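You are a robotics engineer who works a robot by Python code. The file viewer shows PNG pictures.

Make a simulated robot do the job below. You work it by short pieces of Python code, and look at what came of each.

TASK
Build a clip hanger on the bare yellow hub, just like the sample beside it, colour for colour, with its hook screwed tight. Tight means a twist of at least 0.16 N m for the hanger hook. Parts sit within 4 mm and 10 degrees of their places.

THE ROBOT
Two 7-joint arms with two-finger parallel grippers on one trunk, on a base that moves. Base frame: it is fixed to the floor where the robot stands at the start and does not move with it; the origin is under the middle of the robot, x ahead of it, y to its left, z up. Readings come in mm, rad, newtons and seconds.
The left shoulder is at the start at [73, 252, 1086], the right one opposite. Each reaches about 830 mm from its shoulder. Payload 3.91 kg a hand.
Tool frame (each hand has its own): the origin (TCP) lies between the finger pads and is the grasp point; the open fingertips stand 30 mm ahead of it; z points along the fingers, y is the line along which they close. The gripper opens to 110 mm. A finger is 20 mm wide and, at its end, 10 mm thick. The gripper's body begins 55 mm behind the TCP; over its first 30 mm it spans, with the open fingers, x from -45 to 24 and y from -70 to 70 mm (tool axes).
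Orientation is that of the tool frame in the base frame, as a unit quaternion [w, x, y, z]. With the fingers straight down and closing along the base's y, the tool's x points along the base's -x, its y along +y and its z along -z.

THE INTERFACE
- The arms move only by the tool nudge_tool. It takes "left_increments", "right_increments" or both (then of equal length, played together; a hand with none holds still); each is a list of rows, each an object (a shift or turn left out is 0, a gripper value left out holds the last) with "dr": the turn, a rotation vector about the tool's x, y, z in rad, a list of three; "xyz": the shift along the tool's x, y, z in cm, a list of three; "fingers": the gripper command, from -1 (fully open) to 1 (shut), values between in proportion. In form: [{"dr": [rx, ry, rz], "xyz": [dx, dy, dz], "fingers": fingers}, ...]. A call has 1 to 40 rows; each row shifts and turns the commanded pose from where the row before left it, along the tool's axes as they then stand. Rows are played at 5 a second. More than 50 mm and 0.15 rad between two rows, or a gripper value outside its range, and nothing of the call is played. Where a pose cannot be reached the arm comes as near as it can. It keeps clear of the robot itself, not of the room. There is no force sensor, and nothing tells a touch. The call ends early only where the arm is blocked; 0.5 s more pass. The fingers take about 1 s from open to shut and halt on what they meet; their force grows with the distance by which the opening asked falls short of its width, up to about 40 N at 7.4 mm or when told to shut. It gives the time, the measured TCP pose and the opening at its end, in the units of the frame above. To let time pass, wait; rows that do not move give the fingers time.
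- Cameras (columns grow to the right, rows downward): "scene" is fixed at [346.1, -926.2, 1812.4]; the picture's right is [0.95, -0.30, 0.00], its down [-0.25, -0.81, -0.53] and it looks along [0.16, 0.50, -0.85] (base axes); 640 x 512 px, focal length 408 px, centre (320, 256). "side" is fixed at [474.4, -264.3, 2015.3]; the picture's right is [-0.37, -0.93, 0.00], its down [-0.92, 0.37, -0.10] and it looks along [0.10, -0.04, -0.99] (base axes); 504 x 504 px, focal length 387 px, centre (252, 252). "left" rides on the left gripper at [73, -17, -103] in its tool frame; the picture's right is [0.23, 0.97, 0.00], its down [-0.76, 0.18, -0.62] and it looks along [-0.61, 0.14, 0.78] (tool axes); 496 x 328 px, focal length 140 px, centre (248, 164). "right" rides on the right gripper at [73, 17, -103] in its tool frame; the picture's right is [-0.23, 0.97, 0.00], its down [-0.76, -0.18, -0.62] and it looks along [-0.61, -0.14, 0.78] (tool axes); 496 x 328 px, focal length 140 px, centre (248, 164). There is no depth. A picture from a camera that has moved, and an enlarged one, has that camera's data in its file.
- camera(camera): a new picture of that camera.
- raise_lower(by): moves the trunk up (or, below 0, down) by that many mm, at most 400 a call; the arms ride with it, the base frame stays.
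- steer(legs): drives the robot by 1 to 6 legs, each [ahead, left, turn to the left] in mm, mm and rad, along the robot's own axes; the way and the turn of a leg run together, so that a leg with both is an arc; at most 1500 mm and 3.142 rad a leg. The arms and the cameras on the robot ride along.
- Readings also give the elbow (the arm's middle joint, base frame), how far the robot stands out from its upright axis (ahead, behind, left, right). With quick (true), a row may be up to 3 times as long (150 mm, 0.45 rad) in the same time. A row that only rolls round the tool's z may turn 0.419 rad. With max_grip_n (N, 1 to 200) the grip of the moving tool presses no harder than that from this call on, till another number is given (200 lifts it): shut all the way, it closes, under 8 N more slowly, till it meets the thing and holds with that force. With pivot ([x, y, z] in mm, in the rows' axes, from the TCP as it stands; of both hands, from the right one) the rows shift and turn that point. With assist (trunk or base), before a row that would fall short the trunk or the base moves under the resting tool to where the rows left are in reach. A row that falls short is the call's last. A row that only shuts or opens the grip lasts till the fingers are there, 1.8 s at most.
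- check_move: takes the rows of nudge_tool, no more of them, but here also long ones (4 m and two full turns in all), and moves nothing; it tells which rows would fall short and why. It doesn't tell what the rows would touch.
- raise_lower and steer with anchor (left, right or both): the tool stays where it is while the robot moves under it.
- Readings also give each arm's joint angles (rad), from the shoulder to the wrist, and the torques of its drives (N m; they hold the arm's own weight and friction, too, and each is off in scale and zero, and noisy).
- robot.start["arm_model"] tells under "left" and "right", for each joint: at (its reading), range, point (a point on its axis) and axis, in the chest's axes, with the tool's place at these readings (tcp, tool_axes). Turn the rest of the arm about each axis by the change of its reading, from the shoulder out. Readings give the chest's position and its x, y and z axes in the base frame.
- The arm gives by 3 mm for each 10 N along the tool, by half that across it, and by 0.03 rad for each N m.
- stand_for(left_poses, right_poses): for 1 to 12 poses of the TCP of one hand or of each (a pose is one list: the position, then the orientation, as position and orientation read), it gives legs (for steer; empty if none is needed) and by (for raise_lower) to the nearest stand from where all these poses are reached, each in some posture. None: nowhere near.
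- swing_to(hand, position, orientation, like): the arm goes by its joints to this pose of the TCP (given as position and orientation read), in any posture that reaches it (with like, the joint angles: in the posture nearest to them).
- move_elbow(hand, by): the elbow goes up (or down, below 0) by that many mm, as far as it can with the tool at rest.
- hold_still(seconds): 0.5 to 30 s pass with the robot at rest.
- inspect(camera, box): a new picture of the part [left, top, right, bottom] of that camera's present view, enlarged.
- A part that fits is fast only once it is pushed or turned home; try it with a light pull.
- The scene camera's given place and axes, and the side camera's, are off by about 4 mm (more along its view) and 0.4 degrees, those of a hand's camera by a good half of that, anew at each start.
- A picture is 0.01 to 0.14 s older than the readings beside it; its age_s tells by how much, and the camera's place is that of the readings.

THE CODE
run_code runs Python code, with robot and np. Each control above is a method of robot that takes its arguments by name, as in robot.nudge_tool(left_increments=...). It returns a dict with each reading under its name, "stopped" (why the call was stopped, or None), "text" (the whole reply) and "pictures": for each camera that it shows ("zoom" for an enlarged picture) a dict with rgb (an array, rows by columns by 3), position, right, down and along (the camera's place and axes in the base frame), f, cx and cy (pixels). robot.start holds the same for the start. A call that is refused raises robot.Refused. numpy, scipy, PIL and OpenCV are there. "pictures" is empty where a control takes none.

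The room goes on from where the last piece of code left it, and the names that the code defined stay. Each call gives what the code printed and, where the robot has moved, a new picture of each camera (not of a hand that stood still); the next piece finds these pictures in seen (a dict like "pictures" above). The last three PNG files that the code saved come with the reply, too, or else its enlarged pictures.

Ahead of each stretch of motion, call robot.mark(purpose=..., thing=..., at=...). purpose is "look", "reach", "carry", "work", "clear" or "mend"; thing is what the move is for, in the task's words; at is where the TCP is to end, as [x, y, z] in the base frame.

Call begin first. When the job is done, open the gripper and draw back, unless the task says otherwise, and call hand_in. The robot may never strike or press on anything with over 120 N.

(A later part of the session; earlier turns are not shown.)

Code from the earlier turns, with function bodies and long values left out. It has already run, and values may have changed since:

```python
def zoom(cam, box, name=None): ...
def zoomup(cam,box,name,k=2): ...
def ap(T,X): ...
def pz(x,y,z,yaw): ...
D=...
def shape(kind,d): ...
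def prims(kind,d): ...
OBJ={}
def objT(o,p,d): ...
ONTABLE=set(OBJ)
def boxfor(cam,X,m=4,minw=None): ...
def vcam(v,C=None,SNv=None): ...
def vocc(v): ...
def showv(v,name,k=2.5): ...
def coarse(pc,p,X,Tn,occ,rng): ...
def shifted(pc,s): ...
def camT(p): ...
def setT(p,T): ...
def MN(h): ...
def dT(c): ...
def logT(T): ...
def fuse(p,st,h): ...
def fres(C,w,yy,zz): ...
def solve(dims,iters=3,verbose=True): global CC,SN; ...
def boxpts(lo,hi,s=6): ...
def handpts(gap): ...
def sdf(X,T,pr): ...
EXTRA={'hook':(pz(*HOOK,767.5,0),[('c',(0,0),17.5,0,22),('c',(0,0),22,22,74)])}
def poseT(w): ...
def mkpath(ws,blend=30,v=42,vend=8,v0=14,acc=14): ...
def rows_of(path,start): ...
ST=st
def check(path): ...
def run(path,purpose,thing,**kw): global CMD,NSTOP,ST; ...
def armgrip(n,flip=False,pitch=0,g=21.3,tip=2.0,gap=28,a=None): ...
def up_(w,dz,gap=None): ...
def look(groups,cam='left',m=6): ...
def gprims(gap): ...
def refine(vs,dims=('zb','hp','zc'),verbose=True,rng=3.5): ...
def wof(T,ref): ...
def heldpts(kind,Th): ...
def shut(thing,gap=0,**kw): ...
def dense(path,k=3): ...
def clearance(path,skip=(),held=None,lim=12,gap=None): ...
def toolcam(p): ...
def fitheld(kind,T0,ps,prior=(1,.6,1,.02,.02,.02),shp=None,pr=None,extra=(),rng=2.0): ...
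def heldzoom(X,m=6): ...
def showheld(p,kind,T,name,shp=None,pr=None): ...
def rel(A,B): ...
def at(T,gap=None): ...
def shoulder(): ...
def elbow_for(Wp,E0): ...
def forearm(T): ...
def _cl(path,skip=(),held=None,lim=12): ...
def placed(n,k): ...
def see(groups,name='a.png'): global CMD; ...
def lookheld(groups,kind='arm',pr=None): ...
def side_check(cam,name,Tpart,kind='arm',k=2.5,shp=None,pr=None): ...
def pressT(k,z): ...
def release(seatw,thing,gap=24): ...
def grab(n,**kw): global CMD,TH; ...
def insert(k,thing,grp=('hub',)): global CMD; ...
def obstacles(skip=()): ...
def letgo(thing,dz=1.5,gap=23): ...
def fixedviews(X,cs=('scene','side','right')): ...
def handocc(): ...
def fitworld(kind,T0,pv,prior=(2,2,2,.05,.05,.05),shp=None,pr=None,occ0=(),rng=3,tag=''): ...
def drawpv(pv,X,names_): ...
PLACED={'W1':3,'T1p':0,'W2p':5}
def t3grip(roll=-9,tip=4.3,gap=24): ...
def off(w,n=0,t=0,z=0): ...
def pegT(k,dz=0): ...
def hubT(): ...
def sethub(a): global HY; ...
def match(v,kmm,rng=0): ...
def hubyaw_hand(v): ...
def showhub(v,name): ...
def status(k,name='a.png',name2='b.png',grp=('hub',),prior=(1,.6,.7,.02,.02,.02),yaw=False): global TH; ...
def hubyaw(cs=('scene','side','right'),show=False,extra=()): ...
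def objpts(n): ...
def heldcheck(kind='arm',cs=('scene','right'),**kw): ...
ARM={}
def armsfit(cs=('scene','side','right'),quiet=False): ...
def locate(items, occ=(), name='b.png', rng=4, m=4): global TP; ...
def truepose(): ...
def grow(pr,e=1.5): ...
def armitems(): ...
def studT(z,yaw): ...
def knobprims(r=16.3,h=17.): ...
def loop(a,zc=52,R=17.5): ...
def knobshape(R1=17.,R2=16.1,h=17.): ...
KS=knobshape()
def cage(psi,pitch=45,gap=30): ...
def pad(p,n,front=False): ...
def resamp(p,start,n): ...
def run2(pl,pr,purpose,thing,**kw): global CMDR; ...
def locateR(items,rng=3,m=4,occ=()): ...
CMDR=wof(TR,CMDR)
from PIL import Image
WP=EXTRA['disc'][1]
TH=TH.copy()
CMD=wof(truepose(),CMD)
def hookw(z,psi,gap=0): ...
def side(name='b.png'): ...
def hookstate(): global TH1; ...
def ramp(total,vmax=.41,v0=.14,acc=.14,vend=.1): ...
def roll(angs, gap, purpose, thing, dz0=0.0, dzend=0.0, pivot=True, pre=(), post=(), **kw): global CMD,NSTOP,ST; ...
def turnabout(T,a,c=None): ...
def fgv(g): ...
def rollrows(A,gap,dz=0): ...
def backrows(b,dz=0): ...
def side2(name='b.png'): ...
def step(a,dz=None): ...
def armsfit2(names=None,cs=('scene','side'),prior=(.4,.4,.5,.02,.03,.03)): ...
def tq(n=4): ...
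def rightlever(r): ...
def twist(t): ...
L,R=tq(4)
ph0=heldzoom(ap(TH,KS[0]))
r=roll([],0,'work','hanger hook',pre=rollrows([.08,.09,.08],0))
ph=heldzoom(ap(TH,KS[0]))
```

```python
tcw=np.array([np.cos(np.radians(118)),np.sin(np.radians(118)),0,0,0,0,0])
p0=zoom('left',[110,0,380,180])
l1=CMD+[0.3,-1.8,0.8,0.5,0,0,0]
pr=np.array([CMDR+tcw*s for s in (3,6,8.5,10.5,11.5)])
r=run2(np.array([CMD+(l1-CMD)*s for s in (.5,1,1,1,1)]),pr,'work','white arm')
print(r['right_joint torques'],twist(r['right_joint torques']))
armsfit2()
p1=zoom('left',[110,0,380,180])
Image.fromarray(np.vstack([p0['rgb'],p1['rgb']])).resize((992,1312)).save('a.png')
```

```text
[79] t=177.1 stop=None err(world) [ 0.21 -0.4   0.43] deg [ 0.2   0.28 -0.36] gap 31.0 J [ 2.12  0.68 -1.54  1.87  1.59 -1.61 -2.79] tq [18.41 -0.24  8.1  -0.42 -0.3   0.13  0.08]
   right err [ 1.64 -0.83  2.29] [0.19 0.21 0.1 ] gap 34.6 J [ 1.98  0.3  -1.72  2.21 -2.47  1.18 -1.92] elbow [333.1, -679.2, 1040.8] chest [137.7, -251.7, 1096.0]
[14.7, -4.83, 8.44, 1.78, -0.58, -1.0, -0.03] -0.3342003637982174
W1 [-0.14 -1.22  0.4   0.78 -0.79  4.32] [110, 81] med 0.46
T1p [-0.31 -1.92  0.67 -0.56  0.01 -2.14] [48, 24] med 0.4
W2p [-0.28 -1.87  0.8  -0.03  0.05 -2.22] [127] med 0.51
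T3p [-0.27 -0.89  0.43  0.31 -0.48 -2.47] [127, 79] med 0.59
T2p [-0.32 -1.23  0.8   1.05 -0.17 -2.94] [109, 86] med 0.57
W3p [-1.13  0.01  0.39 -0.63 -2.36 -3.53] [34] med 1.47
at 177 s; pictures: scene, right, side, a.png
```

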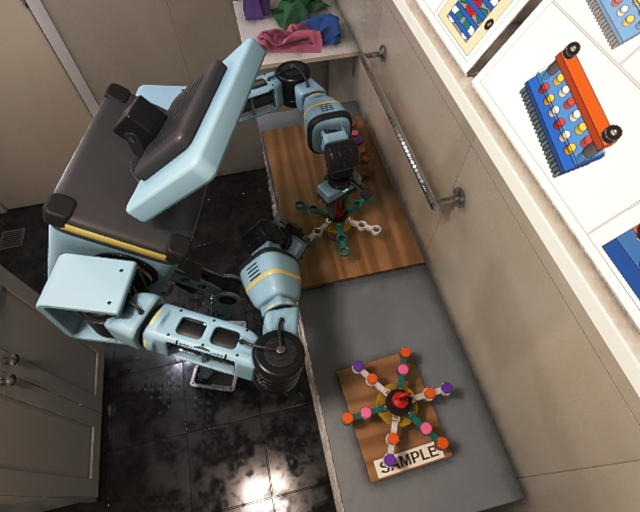

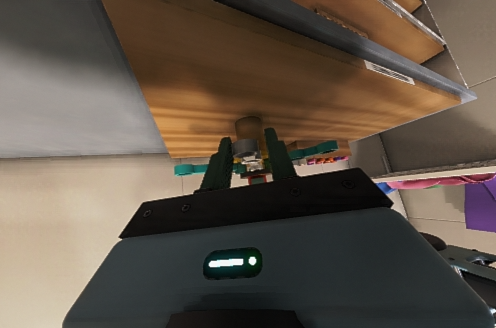

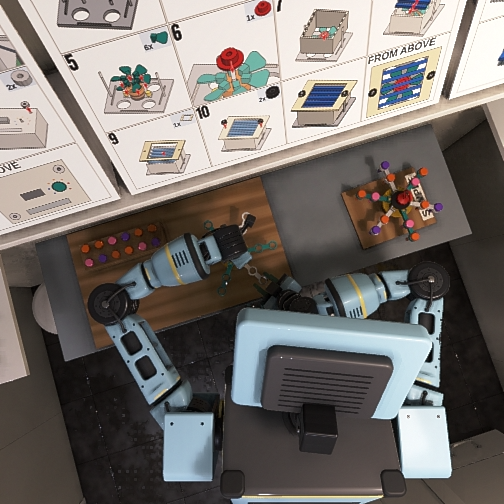

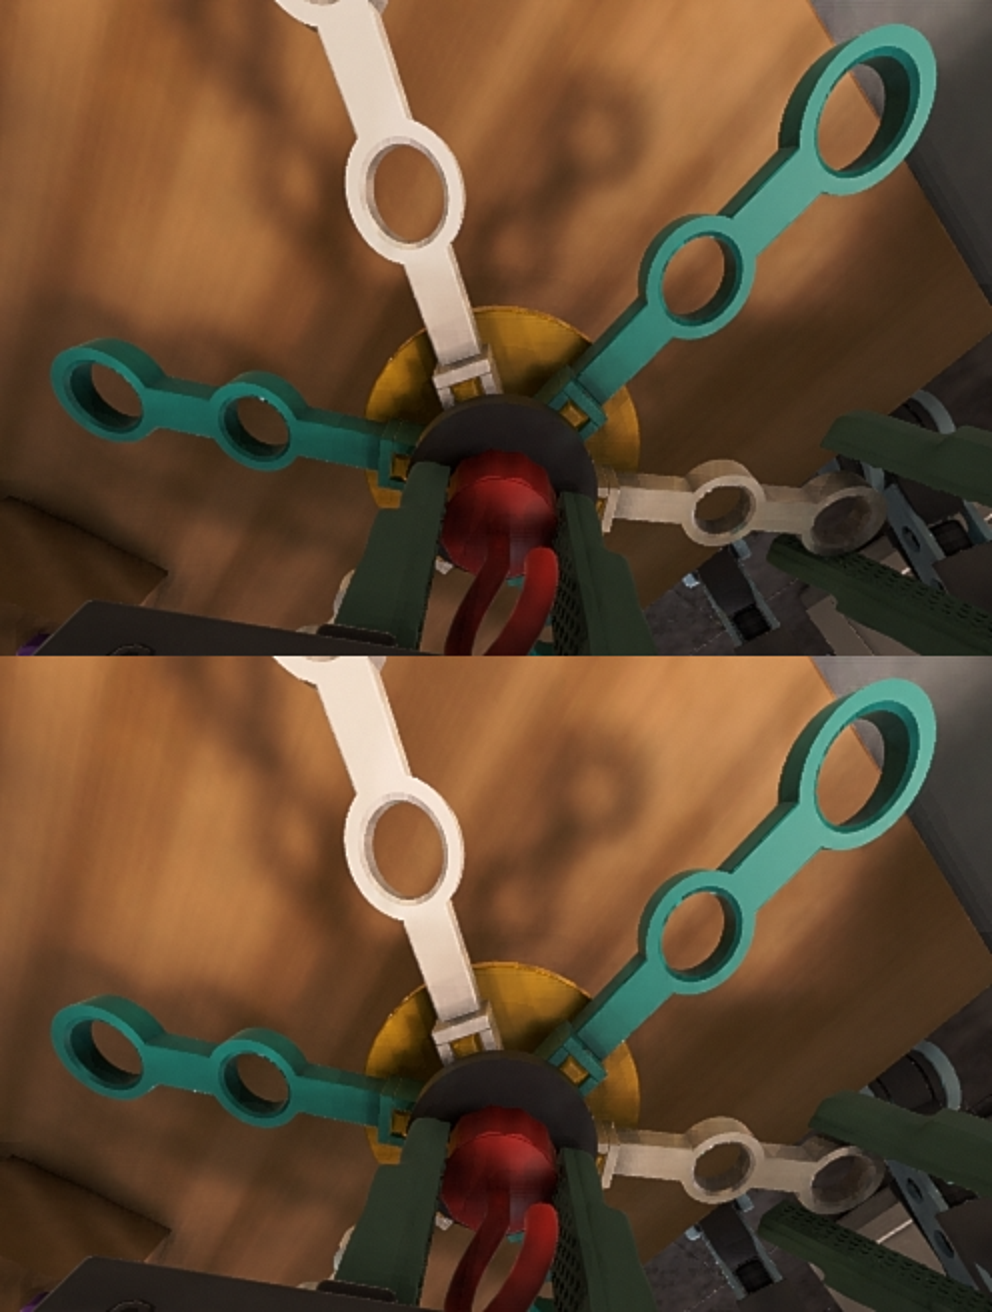

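```python
import cv2
def pshift(a,b,box):
    x0,y0,x1,y1=box;A=cv2.cvtColor(a['rgb'],cv2.COLOR_RGB2LAB)[...,1].astype(np.float32);Bb=cv2.cvtColor(b['rgb'],cv2.COLOR_RGB2LAB)[...,1].astype(np.float32)
    W=np.array([[1,0,x0],[0,1,y0]],np.float32)
    _,W=cv2.findTransformECC(A[y0:y1,x0:x1],Bb,W,cv2.MOTION_TRANSLATION,(3,100,1e-5),None,3);return W[:,2]-[x0,y0]
print('teal R',pshift(p0,p1,(380,5,480,105)),'teal L',pshift(p0,p1,(15,160,95,230)))
pr=np.array([CMDR+tcw*s for s in (1.5,3,4)])
r=run2(np.array([CMD]*3),pr,'work','white arm')
print(r['right_joint torques'],twist(r['right_joint torques']))
armsfit2(('W1','T1p','W2p','T3p','T2p'))
p1=zoom('left',[110,0,380,180])
print('teal R',pshift(p0,p1,(380,5,480,105)),'teal L',pshift(p0,p1,(15,160,95,230)))
Image.fromarray(np.vstack([p0['rgb'],p1['rgb']])).resize((992,1312)).save('a.png')
```

```text
teal R [-0.24 -0.69] teal L [0.14 0.58]
[80] t=177.9 stop=None err(world) [ 0.31 -0.3   0.43] deg [ 0.17  0.44 -0.36] gap 31.0 J [ 2.12  0.68 -1.54  1.87  1.59 -1.61 -2.79] tq [18.93 -0.65  8.21 -0.61 -0.39  0.04  0.19]
   right err [ 1.32 -0.56  1.49] [0.12 0.18 0.24] gap 34.4 J [ 1.97  0.29 -1.72  2.21 -2.47  1.19 -1.91] elbow [339.4, -672.0, 1036.0] chest [137.9, -251.6, 1096.0]
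[14.48, -4.52, 8.0, 2.24, -0.49, -0.89, 0.0] -0.314795585000923
W1 [-0.13 -1.45  0.4   0.51 -1.02  1.91] [113, 81] med 0.52
T1p [-0.31 -2.    0.75 -0.67  0.15 -2.11] [48, 24] med 0.43
W2p [-0.26 -1.93  0.84 -0.17  0.02 -2.26] [127] med 0.49
T3p [-0.27 -0.91  0.4   0.11 -0.58 -2.5 ] [128, 79] med 0.58
T2p [-0.3  -1.36  0.79  1.01 -0.2  -2.88] [108, 86] med 0.56
teal R [-0.21 -0.66] teal L [0.16 0.53]
at 178 s; pictures: scene, right, side, a.png
```

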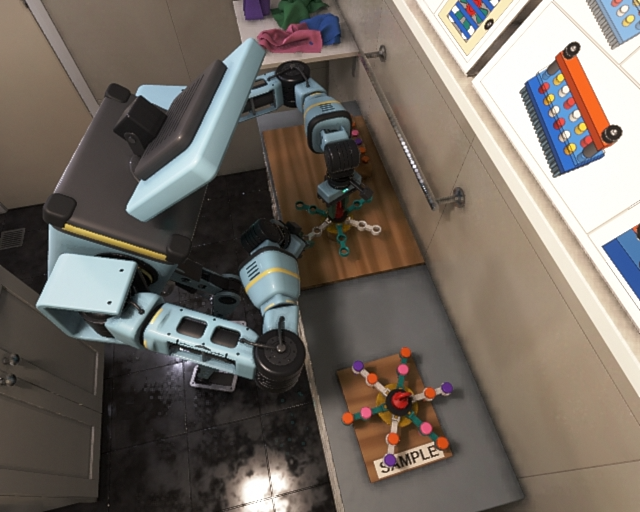

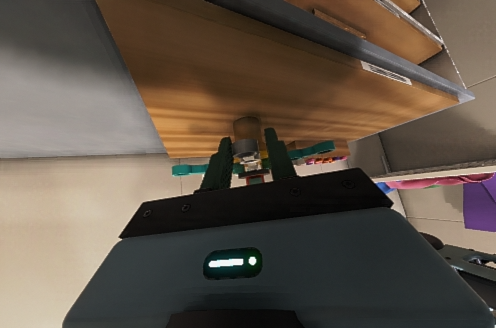

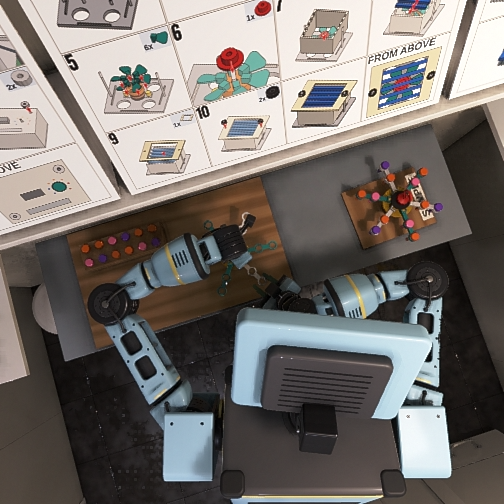

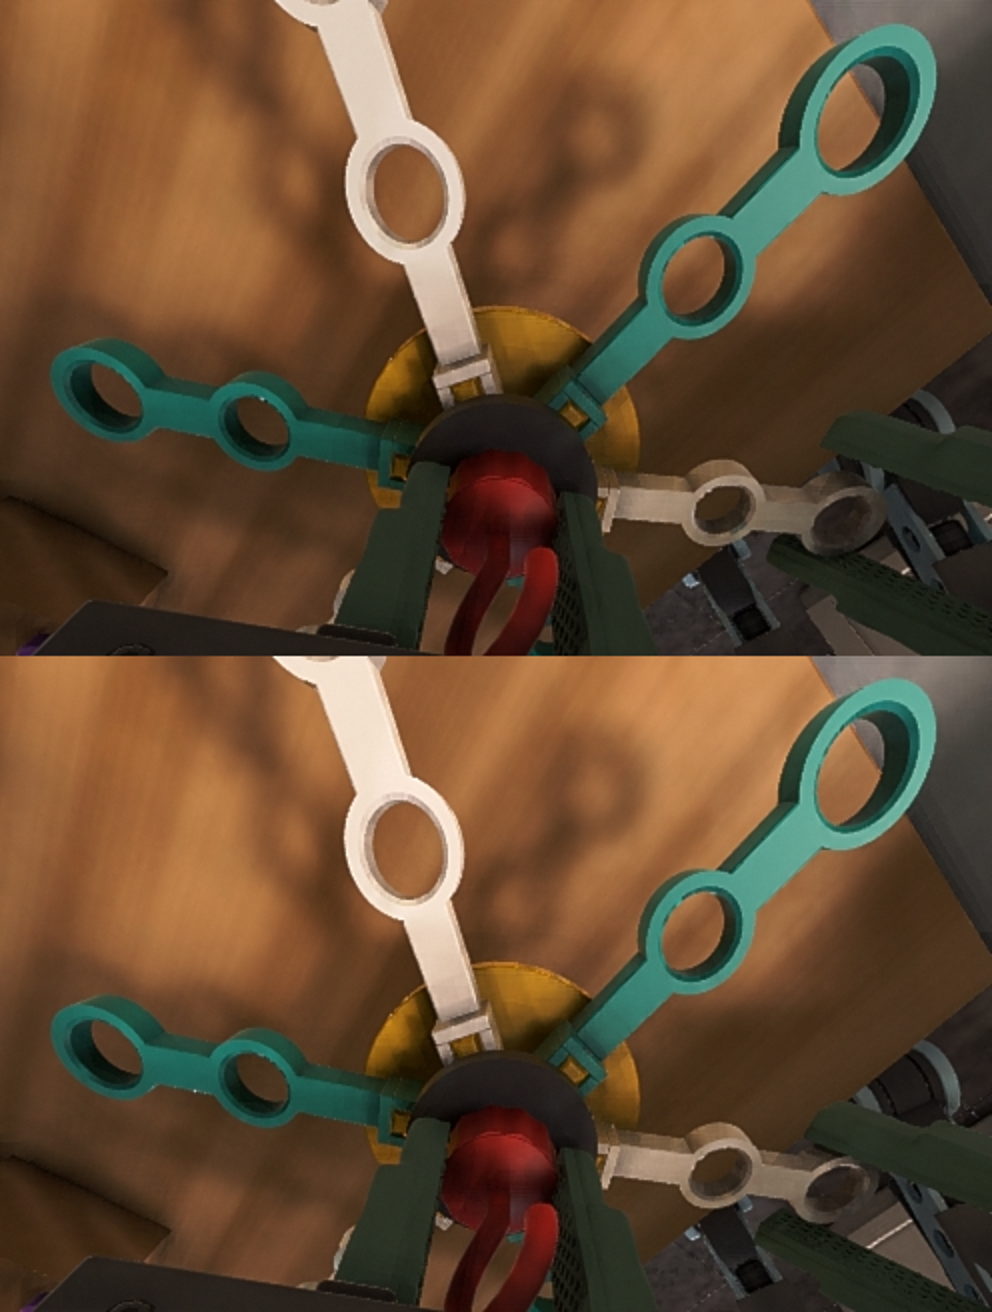

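```python
pr=np.array([CMDR+tcw*s for s in (1.5,3.2,4.9,6.2,7.0)])
r=run2(np.array([CMD]*5),pr,'work','white arm')
armsfit2(('W1','T1p','W2p','T3p','T2p'))
p1=zoom('left',[110,0,380,180])
print('teal R',pshift(p0,p1,(380,5,480,105)),'teal L',pshift(p0,p1,(15,160,95,230)))
Image.fromarray(np.vstack([p0['rgb'],p1['rgb']])).resize((992,1312)).save('a.png')
zoomup('scene',boxfor('scene',np.vstack([ap(ARM[n],shape('arm',D)[0]) for n in PLACED]),8),'b.png',2)
```

```text
[81] t=179.0 stop=None err(world) [ 0.21 -0.4   0.43] deg [ 0.2   0.28 -0.36] gap 31.0 J [ 2.12  0.68 -1.54  1.87  1.59 -1.61 -2.79] tq [18.48 -0.35  8.34 -0.74 -0.3   0.15  0.16]
   right err [ 1.8  -1.14  1.69] [0.21 0.11 0.09] gap 34.3 J [ 1.97  0.27 -1.72  2.21 -2.48  1.21 -1.89] elbow [341.4, -667.1, 1033.6] chest [137.8, -251.7, 1096.0]
W1 [-0.24 -1.77  0.44  0.53 -0.96 -2.48] [115, 81] med 0.49
T1p [-0.35 -2.16  0.83 -0.73  0.11 -2.06] [47, 23] med 0.5
W2p [-0.26 -2.01  0.87 -0.09 -0.   -2.29] [127] med 0.49
T3p [-0.28 -0.98  0.46  0.22 -0.48 -2.51] [127, 79] med 0.62
T2p [-0.3  -1.34  0.79  0.95 -0.15 -2.99] [108, 86] med 0.54
teal R [-0.18 -0.64] teal L [0.15 0.51]
at 179 s; pictures: scene, right, side, a.png, b.png
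```

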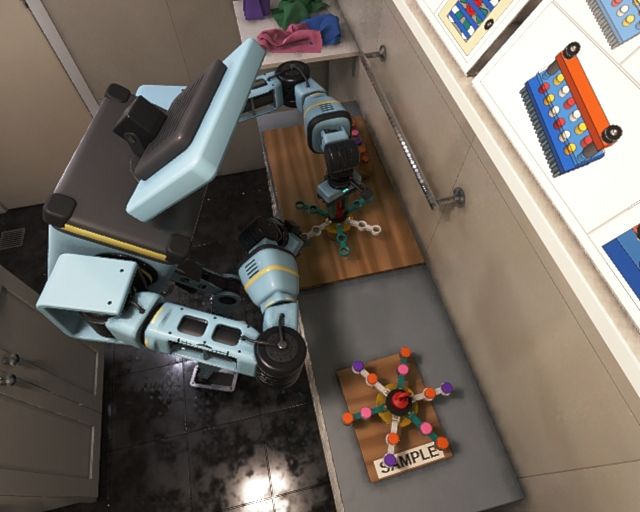

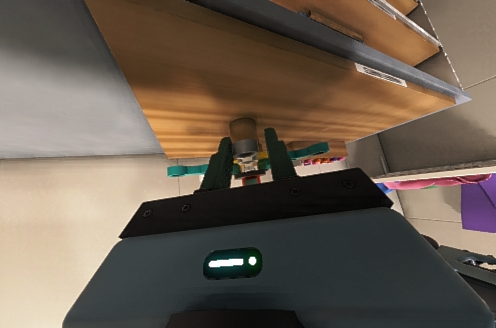

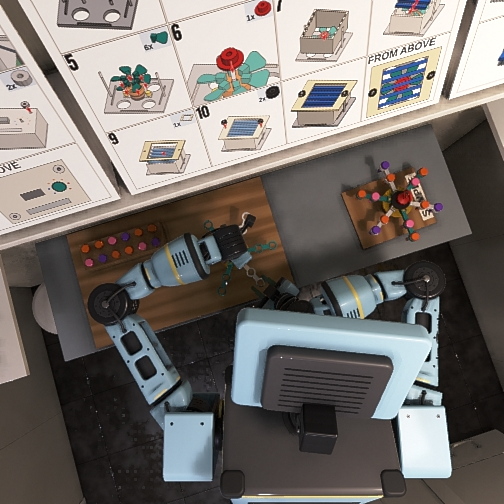

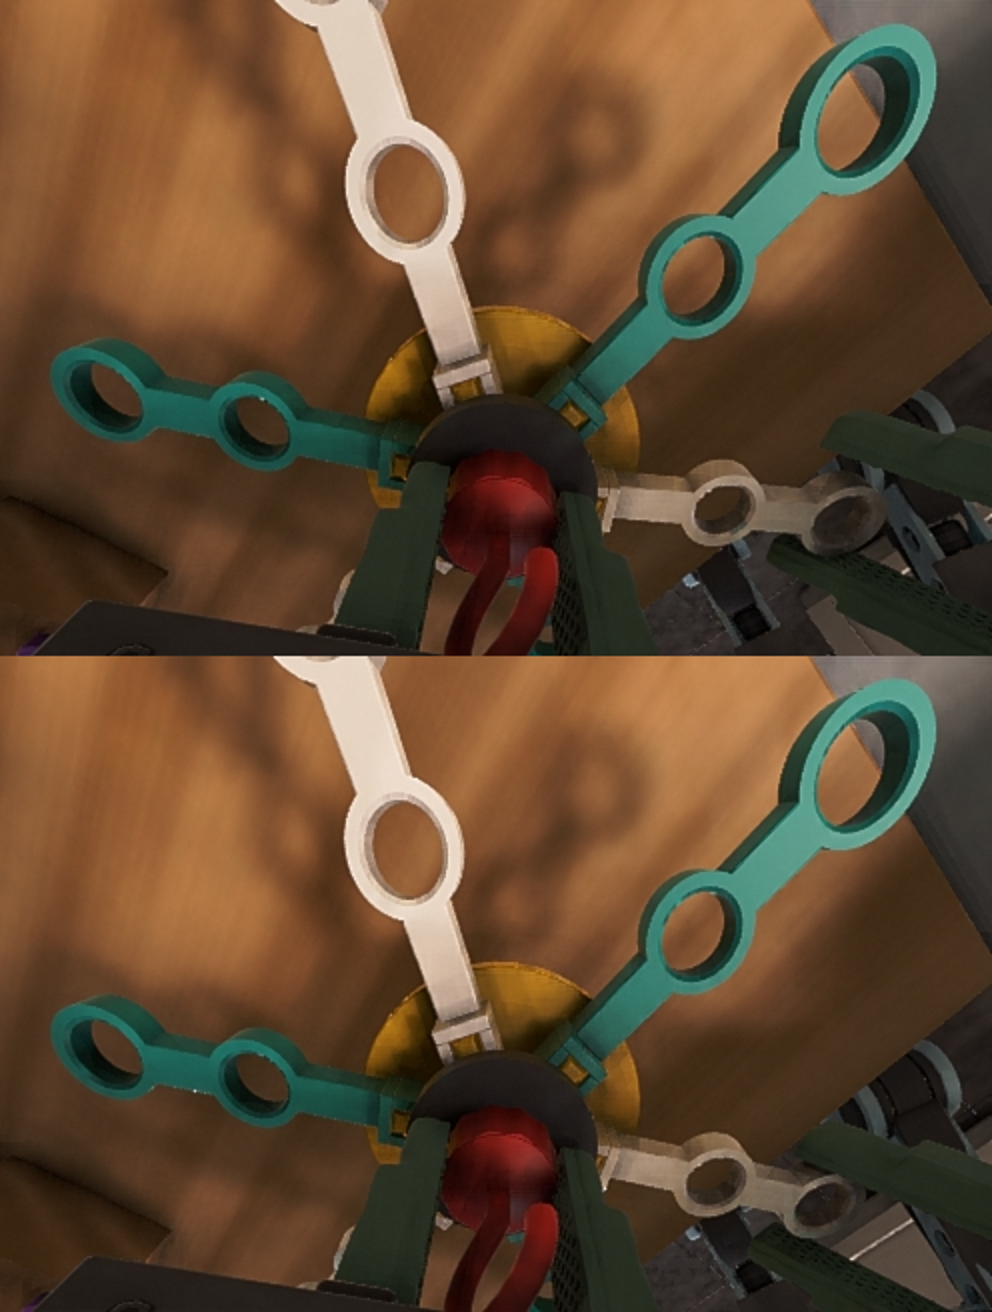

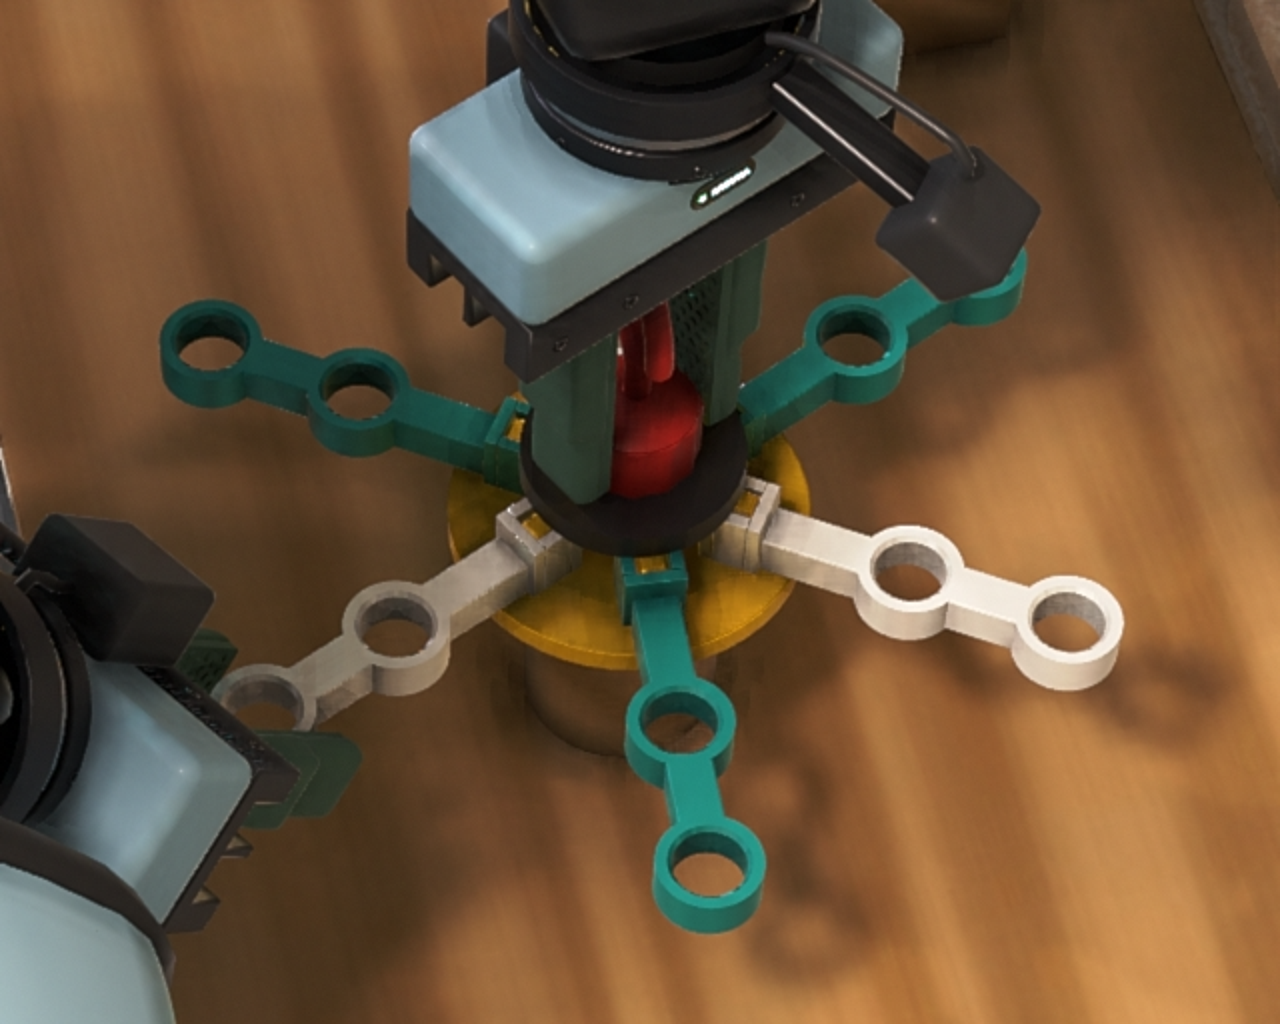

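```python
HY=np.radians(20.65)
ARM['W3p']=pegT(1)@dT(np.array([-.3,0,.6,0,0,0]));EXTRA['W3p']=(ARM['W3p'],prims('arm',D))
for n,k in PLACED.items(): print(n,rel(pegT(k),ARM[n]))
print(ONTABLE,EXTRA.keys())
for k in OBJ:
    if k[0]=='c': print(k,OBJ[k])
```

```text
W1 [-0.19 -0.49  0.44  0.55 -0.95 -0.03]
T1p [-0.29 -0.89  0.83 -0.73  0.09  0.39]
W2p [-0.2  -0.74  0.87 -0.09 -0.    0.16]
T3p [-0.26  0.29  0.46  0.23 -0.47 -0.06]
T2p [-0.27 -0.07  0.79  0.95 -0.13 -0.54]
W3p [-0.3  0.   0.6  0.   0.  -0. ]
{'cF1', 'cB3', 'cF2', 'cF3', 'cB4', 'cB1', 'cF0', 'cF4', 'cB0', 'cB5', 'hub', 'cF5', 'cB2'} dict_keys(['W1', 'T1p', 'W2p', 'T3p', 'T2p', 'W3p', 'disc'])
cB0 {'kind': 'cap', 'p': array([771.26, -51.86,   0.  ])}
cB1 {'kind': 'cap', 'p': array([774.4 , -10.01,   0.01])}
cB2 {'kind': 'cap', 'p': array([777.55,  31.93,  -0.01])}
cB3 {'kind': 'cap', 'p': array([780.62,  73.59,   0.  ])}
cB4 {'kind': 'cap', 'p': array([783.75, 115.5 ,   0.16])}
cB5 {'kind': 'cap', 'p': array([786.9 , 157.27,   0.  ])}
cF0 {'kind': 'cap', 'p': array([727.39, -48.49,   0.16])}
cF1 {'kind': 'cap', 'p': array([730.47,  -6.75,   0.15])}
cF2 {'kind': 'cap', 'p': array([733.64,  35.08,   0.3 ])}
cF3 {'kind': 'cap', 'p': array([736.72,  76.9 ,   0.28])}
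cF4 {'kind': 'cap', 'p': array([739.88, 118.84,   0.13])}
cF5 {'kind': 'cap', 'p': array([743.02, 160.52,   0.01])}
at 179 s; pictures: none, as the robot has not moved
```

```python
EXTRA['disc']=(studT(17.5,0),WP)
EXTRA['hook']=(studT(25,0),[('c',(0,0),17,0,20),('c',(0,0),21.5,30,62),('c',(0,0),16,62,70),('c',(0,0),9,70,75.5)])
def rows_of(path,start):
    rows=[];T=poseT(start)
    for w in path:
        T2=poseT(w);d=np.round(logT(np.linalg.inv(T)@T2),7)+0.0;T=T2
        rows.append(dict(xyz=[float(x)/10 for x in d[:3]],dr=[float(x) for x in d[3:]],fingers=float(np.clip(1-2*w[6]/110,-1,1))))
    return rows
zR=poseT(CMDR)[:3,2]
r0=CMDR.copy();r0[6]=50;r0-=tcw*2
r1=r0.copy();r1[:3]-=zR*25;r1[:3]+=[-18,-14,0]
r2=np.array([445,-400,925,38,50,0,60.])
PARK=np.array([432,-488,935,50,64,0,60.])
PR=np.vstack([r0,mkpath([r0,r1,r2,PARK],blend=[12,40],v=30,v0=8,acc=8)]);print(len(PR));print(PR)
print(robot.check_move(right_increments=rows_of(PR,CMDR))['text'][:500])
# clearance of the right hand (mirror the model in y)
O=obstacles();res={}
for i,w in enumerate(PR):
    T=poseT(w)
    for k,X in handpts(w[6]).items():
        X=ap(T,X*[1,-1,1])
        for n,f in O.items():
            d=f(X).min()
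            if d<15 and d<res.get((k,n),(99,))[0]: res[(k,n)]=(round(d,1),i)
print(res)
```

```text
13
[[ 478.34 -303.83  865.01   28.3    42.      0.     50.  ]
 [ 472.76 -307.56  868.18   28.3    42.      0.     50.  ]
 [ 461.6  -315.04  874.51   28.3    42.      0.     50.  ]
 [ 447.12 -327.88  884.48   28.72   42.34    0.     50.43]
 [ 445.42 -348.84  896.46   31.32   44.49    0.     53.11]
 [ 445.25 -369.8   908.15   34.06   46.75    0.     55.93]
 [ 444.55 -390.97  918.31   36.84   49.22    0.     58.28]
 [ 442.81 -412.33  925.21   39.7    52.1     0.     59.64]
 [ 440.06 -433.46  928.8    42.56   55.32    0.     60.  ]
 [ 436.96 -454.44  931.19   45.42   58.66    0.     60.  ]
 [ 434.48 -471.22  933.09   47.71   61.33    0.     60.  ]
 [ 432.83 -482.41  934.36   49.24   63.11    0.     60.  ]
 [ 432.   -488.    935.     50.     64.      0.     60.  ]]
every row is in reach
{('fing', 'W1'): (np.float64(7.5), 0)}
at 179 s; pictures: scene, side
```

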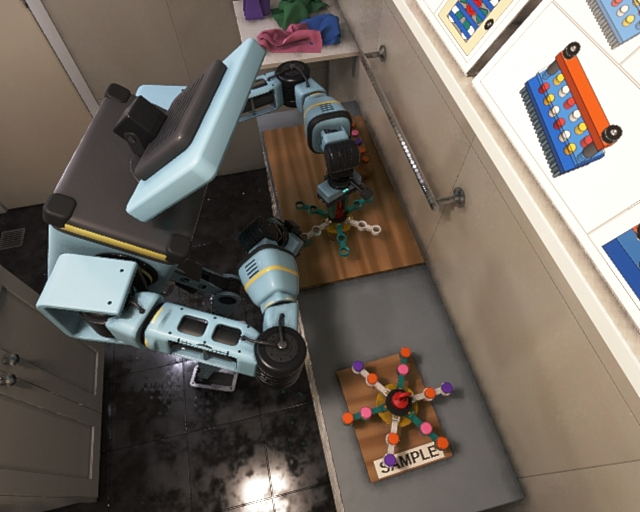

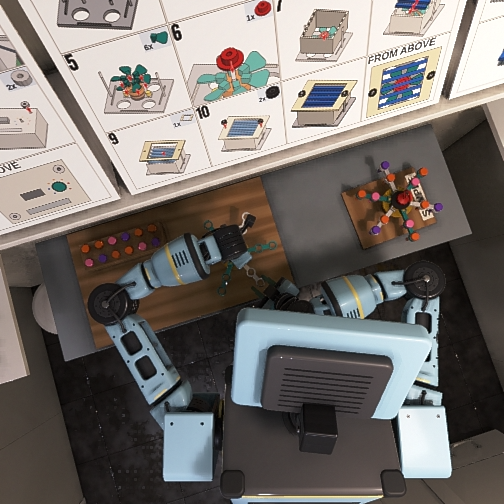

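```python
z0=ST['left_position'][2]
r=run2(np.array([up_(CMD,2),up_(CMD,4)]),np.array([r0,r0]),'work','hanger hook')
print('rose',r['left_position'][2]-z0)
armsfit2(('W1','T3p'))
p1=zoom('left',[110,0,380,180])
print('teal R',pshift(p0,p1,(380,5,480,105)),'teal L',pshift(p0,p1,(15,160,95,230)))
p=side2()
```

```text
[82] t=179.9 stop=None err(world) [ 0.51  0.9  -2.17] deg [0.13 0.19 0.31] gap 31.0 J [ 2.12  0.68 -1.54  1.87  1.59 -1.61 -2.78] tq [21.33 -0.84 10.05 -0.32 -0.12 -0.27 -0.09]
   right err [1.16 0.63 1.69] [-0.29  0.14 -0.22] gap 50.4 J [ 1.97  0.28 -1.72  2.21 -2.47  1.2  -1.9 ] elbow [340.8, -669.7, 1036.4] chest [137.9, -252.6, 1095.7]
rose 1.3999999999999773
W1 [-0.28 -0.31  1.77  0.7  -1.07  0.43] [113, 82] med 0.43
T3p [-0.37  0.65  1.83 -0.04 -0.82  0.44] [127, 79] med 0.62
teal R [-0.37 -0.69] teal L [0.29 0.65]
at 180 s; pictures: scene, right, side, b.png
```

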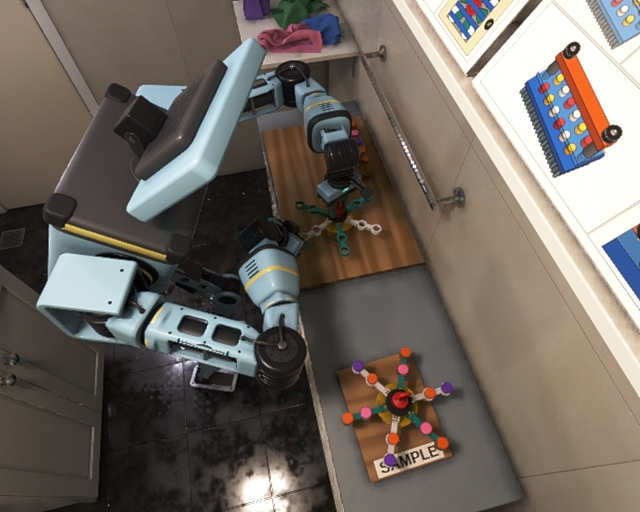

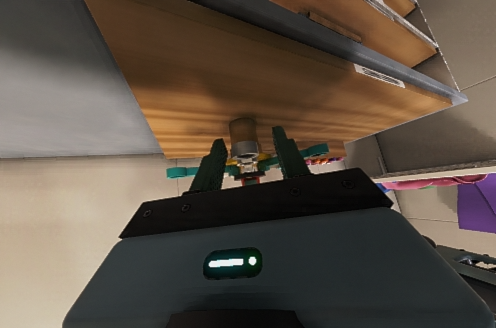

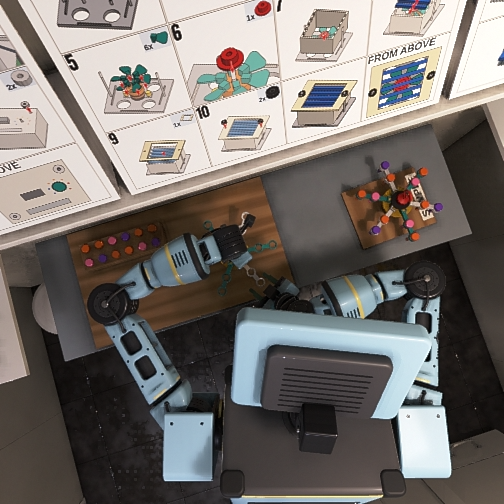

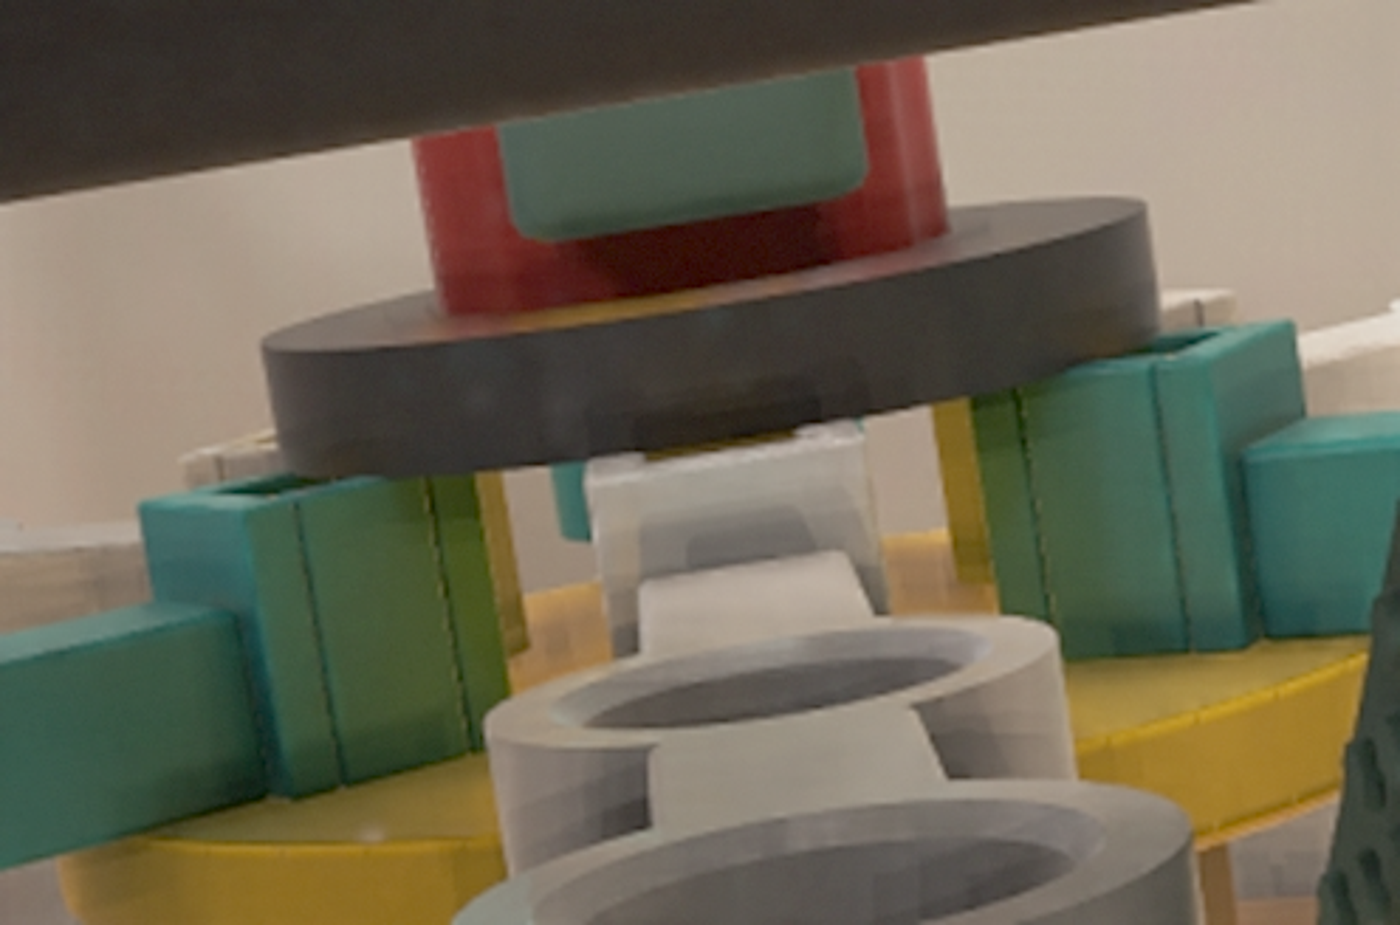

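```python
r=run(np.array([up_(CMD,-2.5),up_(CMD,-5),up_(CMD,-5),up_(CMD,-5,53)]),'clear','hanger hook')
armsfit2(('W1','T1p','W2p','T3p','T2p'))
def capT(n,dz=0): p=OBJ[n]['p'];return pz(p[0],p[1],D['zc']+dz,0)
CAPH=9.5
def capgrip(n,psi,pitch,gap=35,depth=None):
    # fingertip centre on the cap's axis, lowest corner 1.6 mm over the rack
    d=CAPH-1.6-9.6*np.sin(np.radians(abs(pitch))) if depth is None else depth
    w=np.array([0,0,0,psi,pitch,0,gap],float);R=poseT(w)[:3,:3]
    w[:3]=capT(n,-d)[:3,3]-R@np.array([0,0,30.])+R[:,0]*0;return w
for n in ('cF0','cF5','cB0','cB5'):
    for pitch in (0,4,8,12,15,18):
        g=capgrip(n,-4,pitch);print(n,pitch,end=' ');_cl(np.array([g,up_(g,30),up_(g,62)]),skip=(n,'rack'),lim=30)
```

```text
[83] t=181.2 stop=None err(world) [ 0.11  0.2  -1.07] deg [0.22 0.12 0.21] gap 52.7 J [ 2.11  0.68 -1.54  1.87  1.59 -1.61 -2.78] tq [16.89 -0.01  7.56  0.31  0.01 -0.01  0.02]
W1 [-0.22  0.45  0.68  0.22 -0.    0.96] [109, 81] med 0.4
T1p [-0.47 -0.46  0.95 -1.14 -0.23  1.93] [42, 25] med 0.3
W2p [-0.16 -0.47  1.27 -0.1  -0.27  1.47] [125] med 0.45
T3p [-0.22  0.82  0.95  0.32 -0.05  1.36] [130, 79] med 0.55
T2p [-0.25  0.6   0.52  0.77 -0.12  1.06] [93, 86] med 0.57
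cF0 0 clearance (of 3 ): {'forearm-rail': (2.0, 1), 'fing-cF1': (2.5, 0), 'wrist-rail': (15.4, 2), 'fing-cB1': (25.4, 0), 'fing-cB0': (26.5, 0)}
cF0 4 clearance (of 3 ): {'fing-cF1': (2.5, 0), 'forearm-rail': (17.0, 1), 'fing-cB1': (25.5, 0), 'fing-cB0': (26.5, 0), 'wrist-rail': (27.7, 2)}
cF0 8 clearance (of 3 ): {'fing-cF1': (2.4, 0), 'fing-cB1': (25.5, 0), 'fing-cB0': (26.6, 0)}
cF0 12 clearance (of 3 ): {'fing-cF1': (2.4, 0), 'fing-cB1': (25.6, 0), 'fing-cB0': (26.7, 0)}
cF0 15 clearance (of 3 ): {'fing-cF1': (2.4, 0), 'fing-cB1': (25.8, 0), 'fing-cB0': (26.8, 0)}
cF0 18 clearance (of 3 ): {'fing-cF1': (2.5, 0), 'fing-cB1': (25.9, 0), 'fing-cB0': (26.9, 0)}
cF5 0 clearance (of 3 ): {'fing-cF4': (2.4, 0), 'forearm-rail': (11.2, 1), 'wrist-rail': (15.3, 2), 'fing-cB4': (25.2, 0), 'fing-cB5': (26.6, 0)}
cF5 4 clearance (of 3 ): {'fing-cF4': (2.4, 0), 'fing-cB4': (25.2, 0), 'forearm-rail': (25.7, 1), 'fing-cB5': (26.6, 0), 'wrist-rail': (27.6, 2)}
cF5 8 clearance (of 3 ): {'fing-cF4': (2.4, 0), 'fing-cB4': (25.3, 0), 'fing-cB5': (26.6, 0)}
cF5 12 clearance (of 3 ): {'fing-cF4': (2.4, 0), 'fing-cB4': (25.4, 0), 'fing-cB5': (26.7, 0)}
cF5 15 clearance (of 3 ): {'fing-cF4': (2.4, 0), 'fing-cB4': (25.5, 0), 'fing-cB5': (26.8, 0)}
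cF5 18 clearance (of 3 ): {'fing-cF4': (2.4, 0), 'fing-cB4': (25.6, 0), 'fing-cB5': (27.0, 0)}
cB0 0 clearance (of 3 ): {'forearm-rail': (-8.1, 2), 'wrist-rail': (-5.3, 2), 'fing-cB1': (2.6, 0), 'fing-cF1': (25.3, 0), 'fing-cF0': (26.5, 0), 'body-rail': (28.4, 2)}
cB0 4 clearance (of 3 ): {'forearm-rail': (-6.9, 0), 'wrist-rail': (-2.7, 2), 'fing-cB1': (2.6, 0), 'fing-cF1': (24.3, 0), 'fing-cF0': (26.1, 0), 'body-rail': (26.8, 2)}
cB0 8 clearance (of 3 ): {'forearm-rail': (-8.7, 1), 'wrist-rail': (-2.8, 2), 'fing-cB1': (2.6, 0), 'fing-cF1': (23.2, 0), 'fing-cF0': (25.6, 0), 'body-rail': (26.4, 2)}
cB0 12 clearance (of 3 ): {'fing-cB1': (2.5, 0), 'forearm-rail': (3.4, 1), 'wrist-rail': (7.7, 2), 'fing-cF1': (22.2, 0), 'body-rail': (24.5, 2), 'fing-cF0': (25.0, 0)}
cB0 15 clearance (of 3 ): {'fing-cB1': (2.5, 0), 'forearm-rail': (14.4, 1), 'wrist-rail': (16.6, 2), 'fing-cF1': (21.4, 0), 'fing-cF0': (24.3, 0), 'body-rail': (25.5, 2)}
cB0 18 clearance (of 3 ): {'fing-cB1': (2.6, 0), 'fing-cF1': (20.6, 0), 'fing-cF0': (23.6, 0), 'forearm-rail': (25.3, 1), 'wrist-rail': (25.6, 2), 'body-rail': (28.4, 2)}
cB5 0 clearance (of 3 ): {'forearm-rail': (-8.4, 1), 'wrist-rail': (-5.3, 2), 'fing-cB4': (2.5, 0), 'fing-cF4': (25.4, 0), 'fing-cF5': (26.6, 0), 'body-rail': (28.4, 2)}
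cB5 4 clearance (of 3 ): {'forearm-rail': (-9.2, 1), 'wrist-rail': (-2.7, 2), 'fing-cB4': (2.5, 0), 'fing-cF4': (24.5, 0), 'fing-cF5': (26.1, 0), 'body-rail': (26.8, 2)}
cB5 8 clearance (of 3 ): {'wrist-rail': (-2.8, 2), 'forearm-rail': (-1.4, 1), 'fing-cB4': (2.5, 0), 'fing-cF4': (23.4, 0), 'fing-cF5': (25.7, 0), 'body-rail': (26.4, 2)}
cB5 12 clearance (of 3 ): {'fing-cB4': (2.5, 0), 'wrist-rail': (7.6, 2), 'forearm-rail': (12.9, 1), 'fing-cF4': (22.3, 0), 'body-rail': (24.5, 2), 'fing-cF5': (25.0, 0)}
cB5 15 clearance (of 3 ): {'fing-cB4': (2.5, 0), 'wrist-rail': (16.5, 2), 'fing-cF4': (21.6, 0), 'forearm-rail': (23.2, 1), 'fing-cF5': (24.3, 0), 'body-rail': (25.5, 2)}
cB5 18 clearance (of 3 ): {'fing-cB4': (2.5, 0), 'fing-cF4': (20.8, 0), 'fing-cF5': (23.6, 0), 'wrist-rail': (25.5, 2), 'body-rail': (28.3, 2)}
at 181 s; pictures: scene, left, side, 1064_zoom.png, 1066_zoom.png, 1068_zoom.png
```

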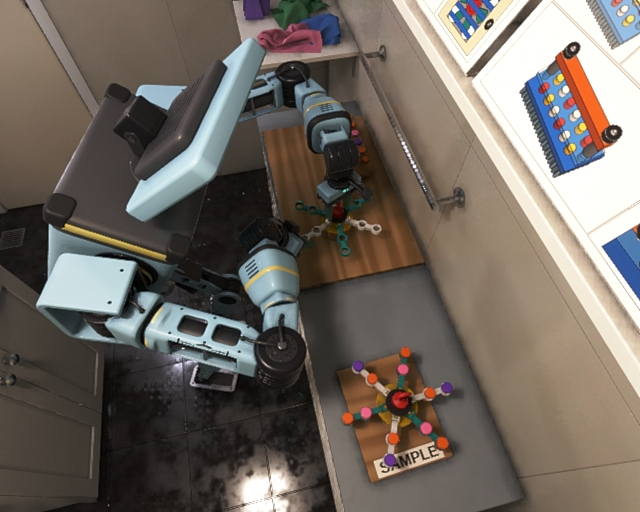

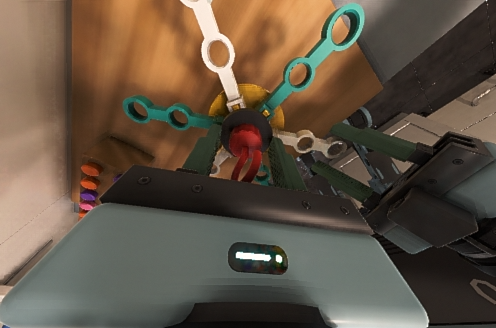

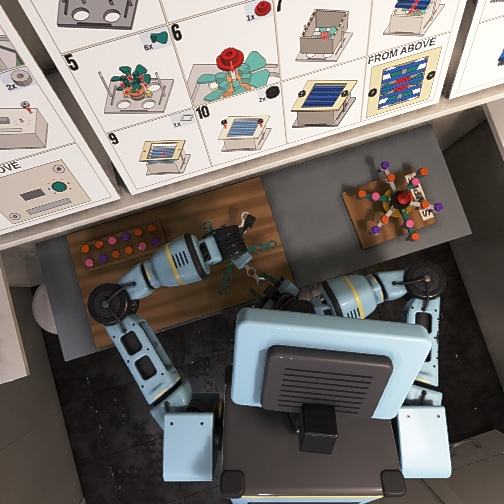

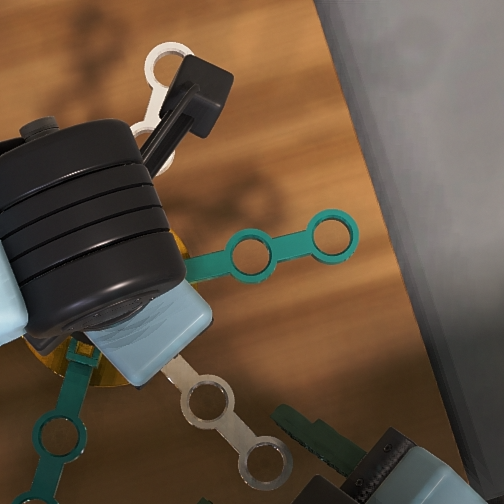

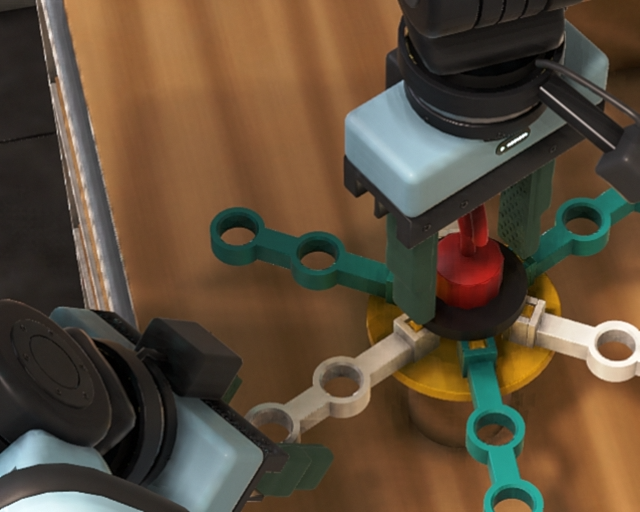

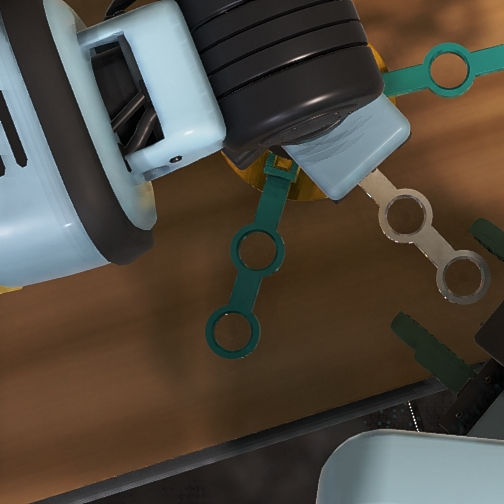

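```python
HY=np.radians(22.0)
ARM['W3p']=pegT(1)@dT(np.array([-.3,0,.7,0,0,0]));EXTRA['W3p']=(ARM['W3p'],prims('arm',D))
g=capgrip('cF0',-4,8,32);hov=up_(g,13);print(g,CMD)
a0=CMD.copy();a1=up_(CMD,92);a2=np.array([672,-90,930,0,0,0,32.]);a2[3:6]=0
a0[3:6]=0;a1[3:6]=0
P=mkpath([a0,a1,a2],blend=14,v=27,v0=12,acc=12,vend=22);n=len(P)
A=np.degrees(ramp(np.radians(-8-CMD[3])));print(n,len(A))
P=resamp(P,a0,len(A));P[:,3]=CMD[3]+np.cumsum(A)
P[:,6]=np.interp(np.arange(len(P)),[5,len(P)-1],[53,32])
Q=mkpath([P[-1],up_(hov,16)+[-6,-6,0,0,0,0,0],hov],blend=14,v=24,v0=22,acc=8,vend=7)
path=np.vstack([P,Q]);print(path);clearance(path,lim=20);check(path)
PR=mkpath([r0,r1,r2,PARK],blend=[12,40],v=30,v0=8,acc=8)
```

```text
[723.22 -48.2  861.64  -4.     8.     0.    32.  ] [ 603.29 -260.    907.57 -249.28    0.      0.     53.  ]
12 13
[[ 603.29 -260.    917.89 -241.63    0.      0.     53.  ]
 [ 603.29 -260.    937.67 -226.35    0.      0.     53.  ]
 [ 603.29 -260.    960.47 -203.97    0.      0.     53.  ]
 [ 603.5  -259.47  983.63 -181.59    0.      0.     53.  ]
 [ 608.72 -246.55  991.02 -159.21    0.      0.     53.  ]
 [ 616.67 -226.89  986.01 -136.83    0.      0.     53.  ]
 [ 624.81 -206.76  977.78 -114.45    0.      0.     50.  ]
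 [ 632.95 -186.62  969.54  -92.06    0.      0.     47.  ]
 [ 641.08 -166.49  961.3   -69.68    0.      0.     44.  ]
 [ 649.22 -146.36  953.06  -47.3     0.      0.     41.  ]
 [ 657.36 -126.23  944.82  -26.56    0.      0.     38.  ]
 [ 665.37 -106.4   936.71  -13.46    0.      0.     35.  ]
 [ 672.    -90.    930.     -8.      0.      0.     32.  ]
 [ 682.61  -81.6   920.77   -7.06    1.88    0.     32.  ]
 [ 694.19  -72.43  910.69   -6.04    3.92    0.     32.  ]
 [ 705.76  -63.27  900.62   -5.01    5.97    0.     32.  ]
 [ 716.21  -54.76  889.48   -4.19    7.62    0.     32.  ]
 [ 721.32  -50.09  879.64   -4.      7.99    0.     32.  ]
 [ 723.22  -48.2   874.64   -4.      8.      0.     32.  ]]
clearance (of 57 ): {'fing-hook': (4.6, 8), 'fing-cF1': (8.4, 56), 'fing-cF0': (8.5, 56), 'fing-disc': (10.1, 0), 'fing-rack': (14.6, 56), 'fing-T1p': (16.6, 0), 'fing-W1': (17.0, 0), 'body-hook': (18.6, 0), 'fing-hub': (19.1, 0), 'fing-T3p': (19.4, 0), 'fing-W3p': (19.6, 0)}
check: every row is in reach
at 181 s; pictures: scene, side
```

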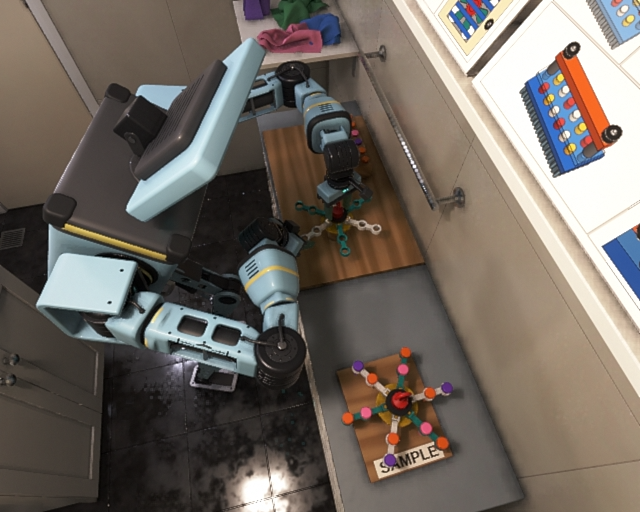

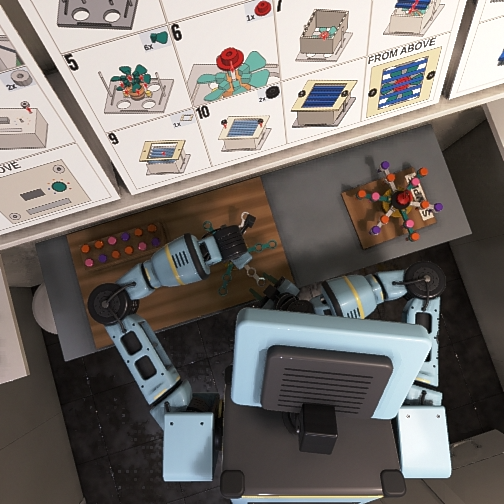

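```python
path[:len(P),6]=np.interp(np.arange(len(P)),[0,1,5,len(P)-1],[64,72,72,32]);clearance(path,lim=12)
cr=CMDR.copy()
try:
    r=run2(path,PR,'reach','purple clip',max_grip_n=20)
except robot.Refused as e:
    print('refused',e);CMDR=cr
```

```text
clearance (of 57 ): {'fing-hook': (6.6, 0), 'fing-cF1': (8.4, 56), 'fing-cF0': (8.5, 56), 'fing-disc': (10.1, 0)}
refused row 2 steps farther than a row can; nothing moved
at 181 s; pictures: scene, side
```

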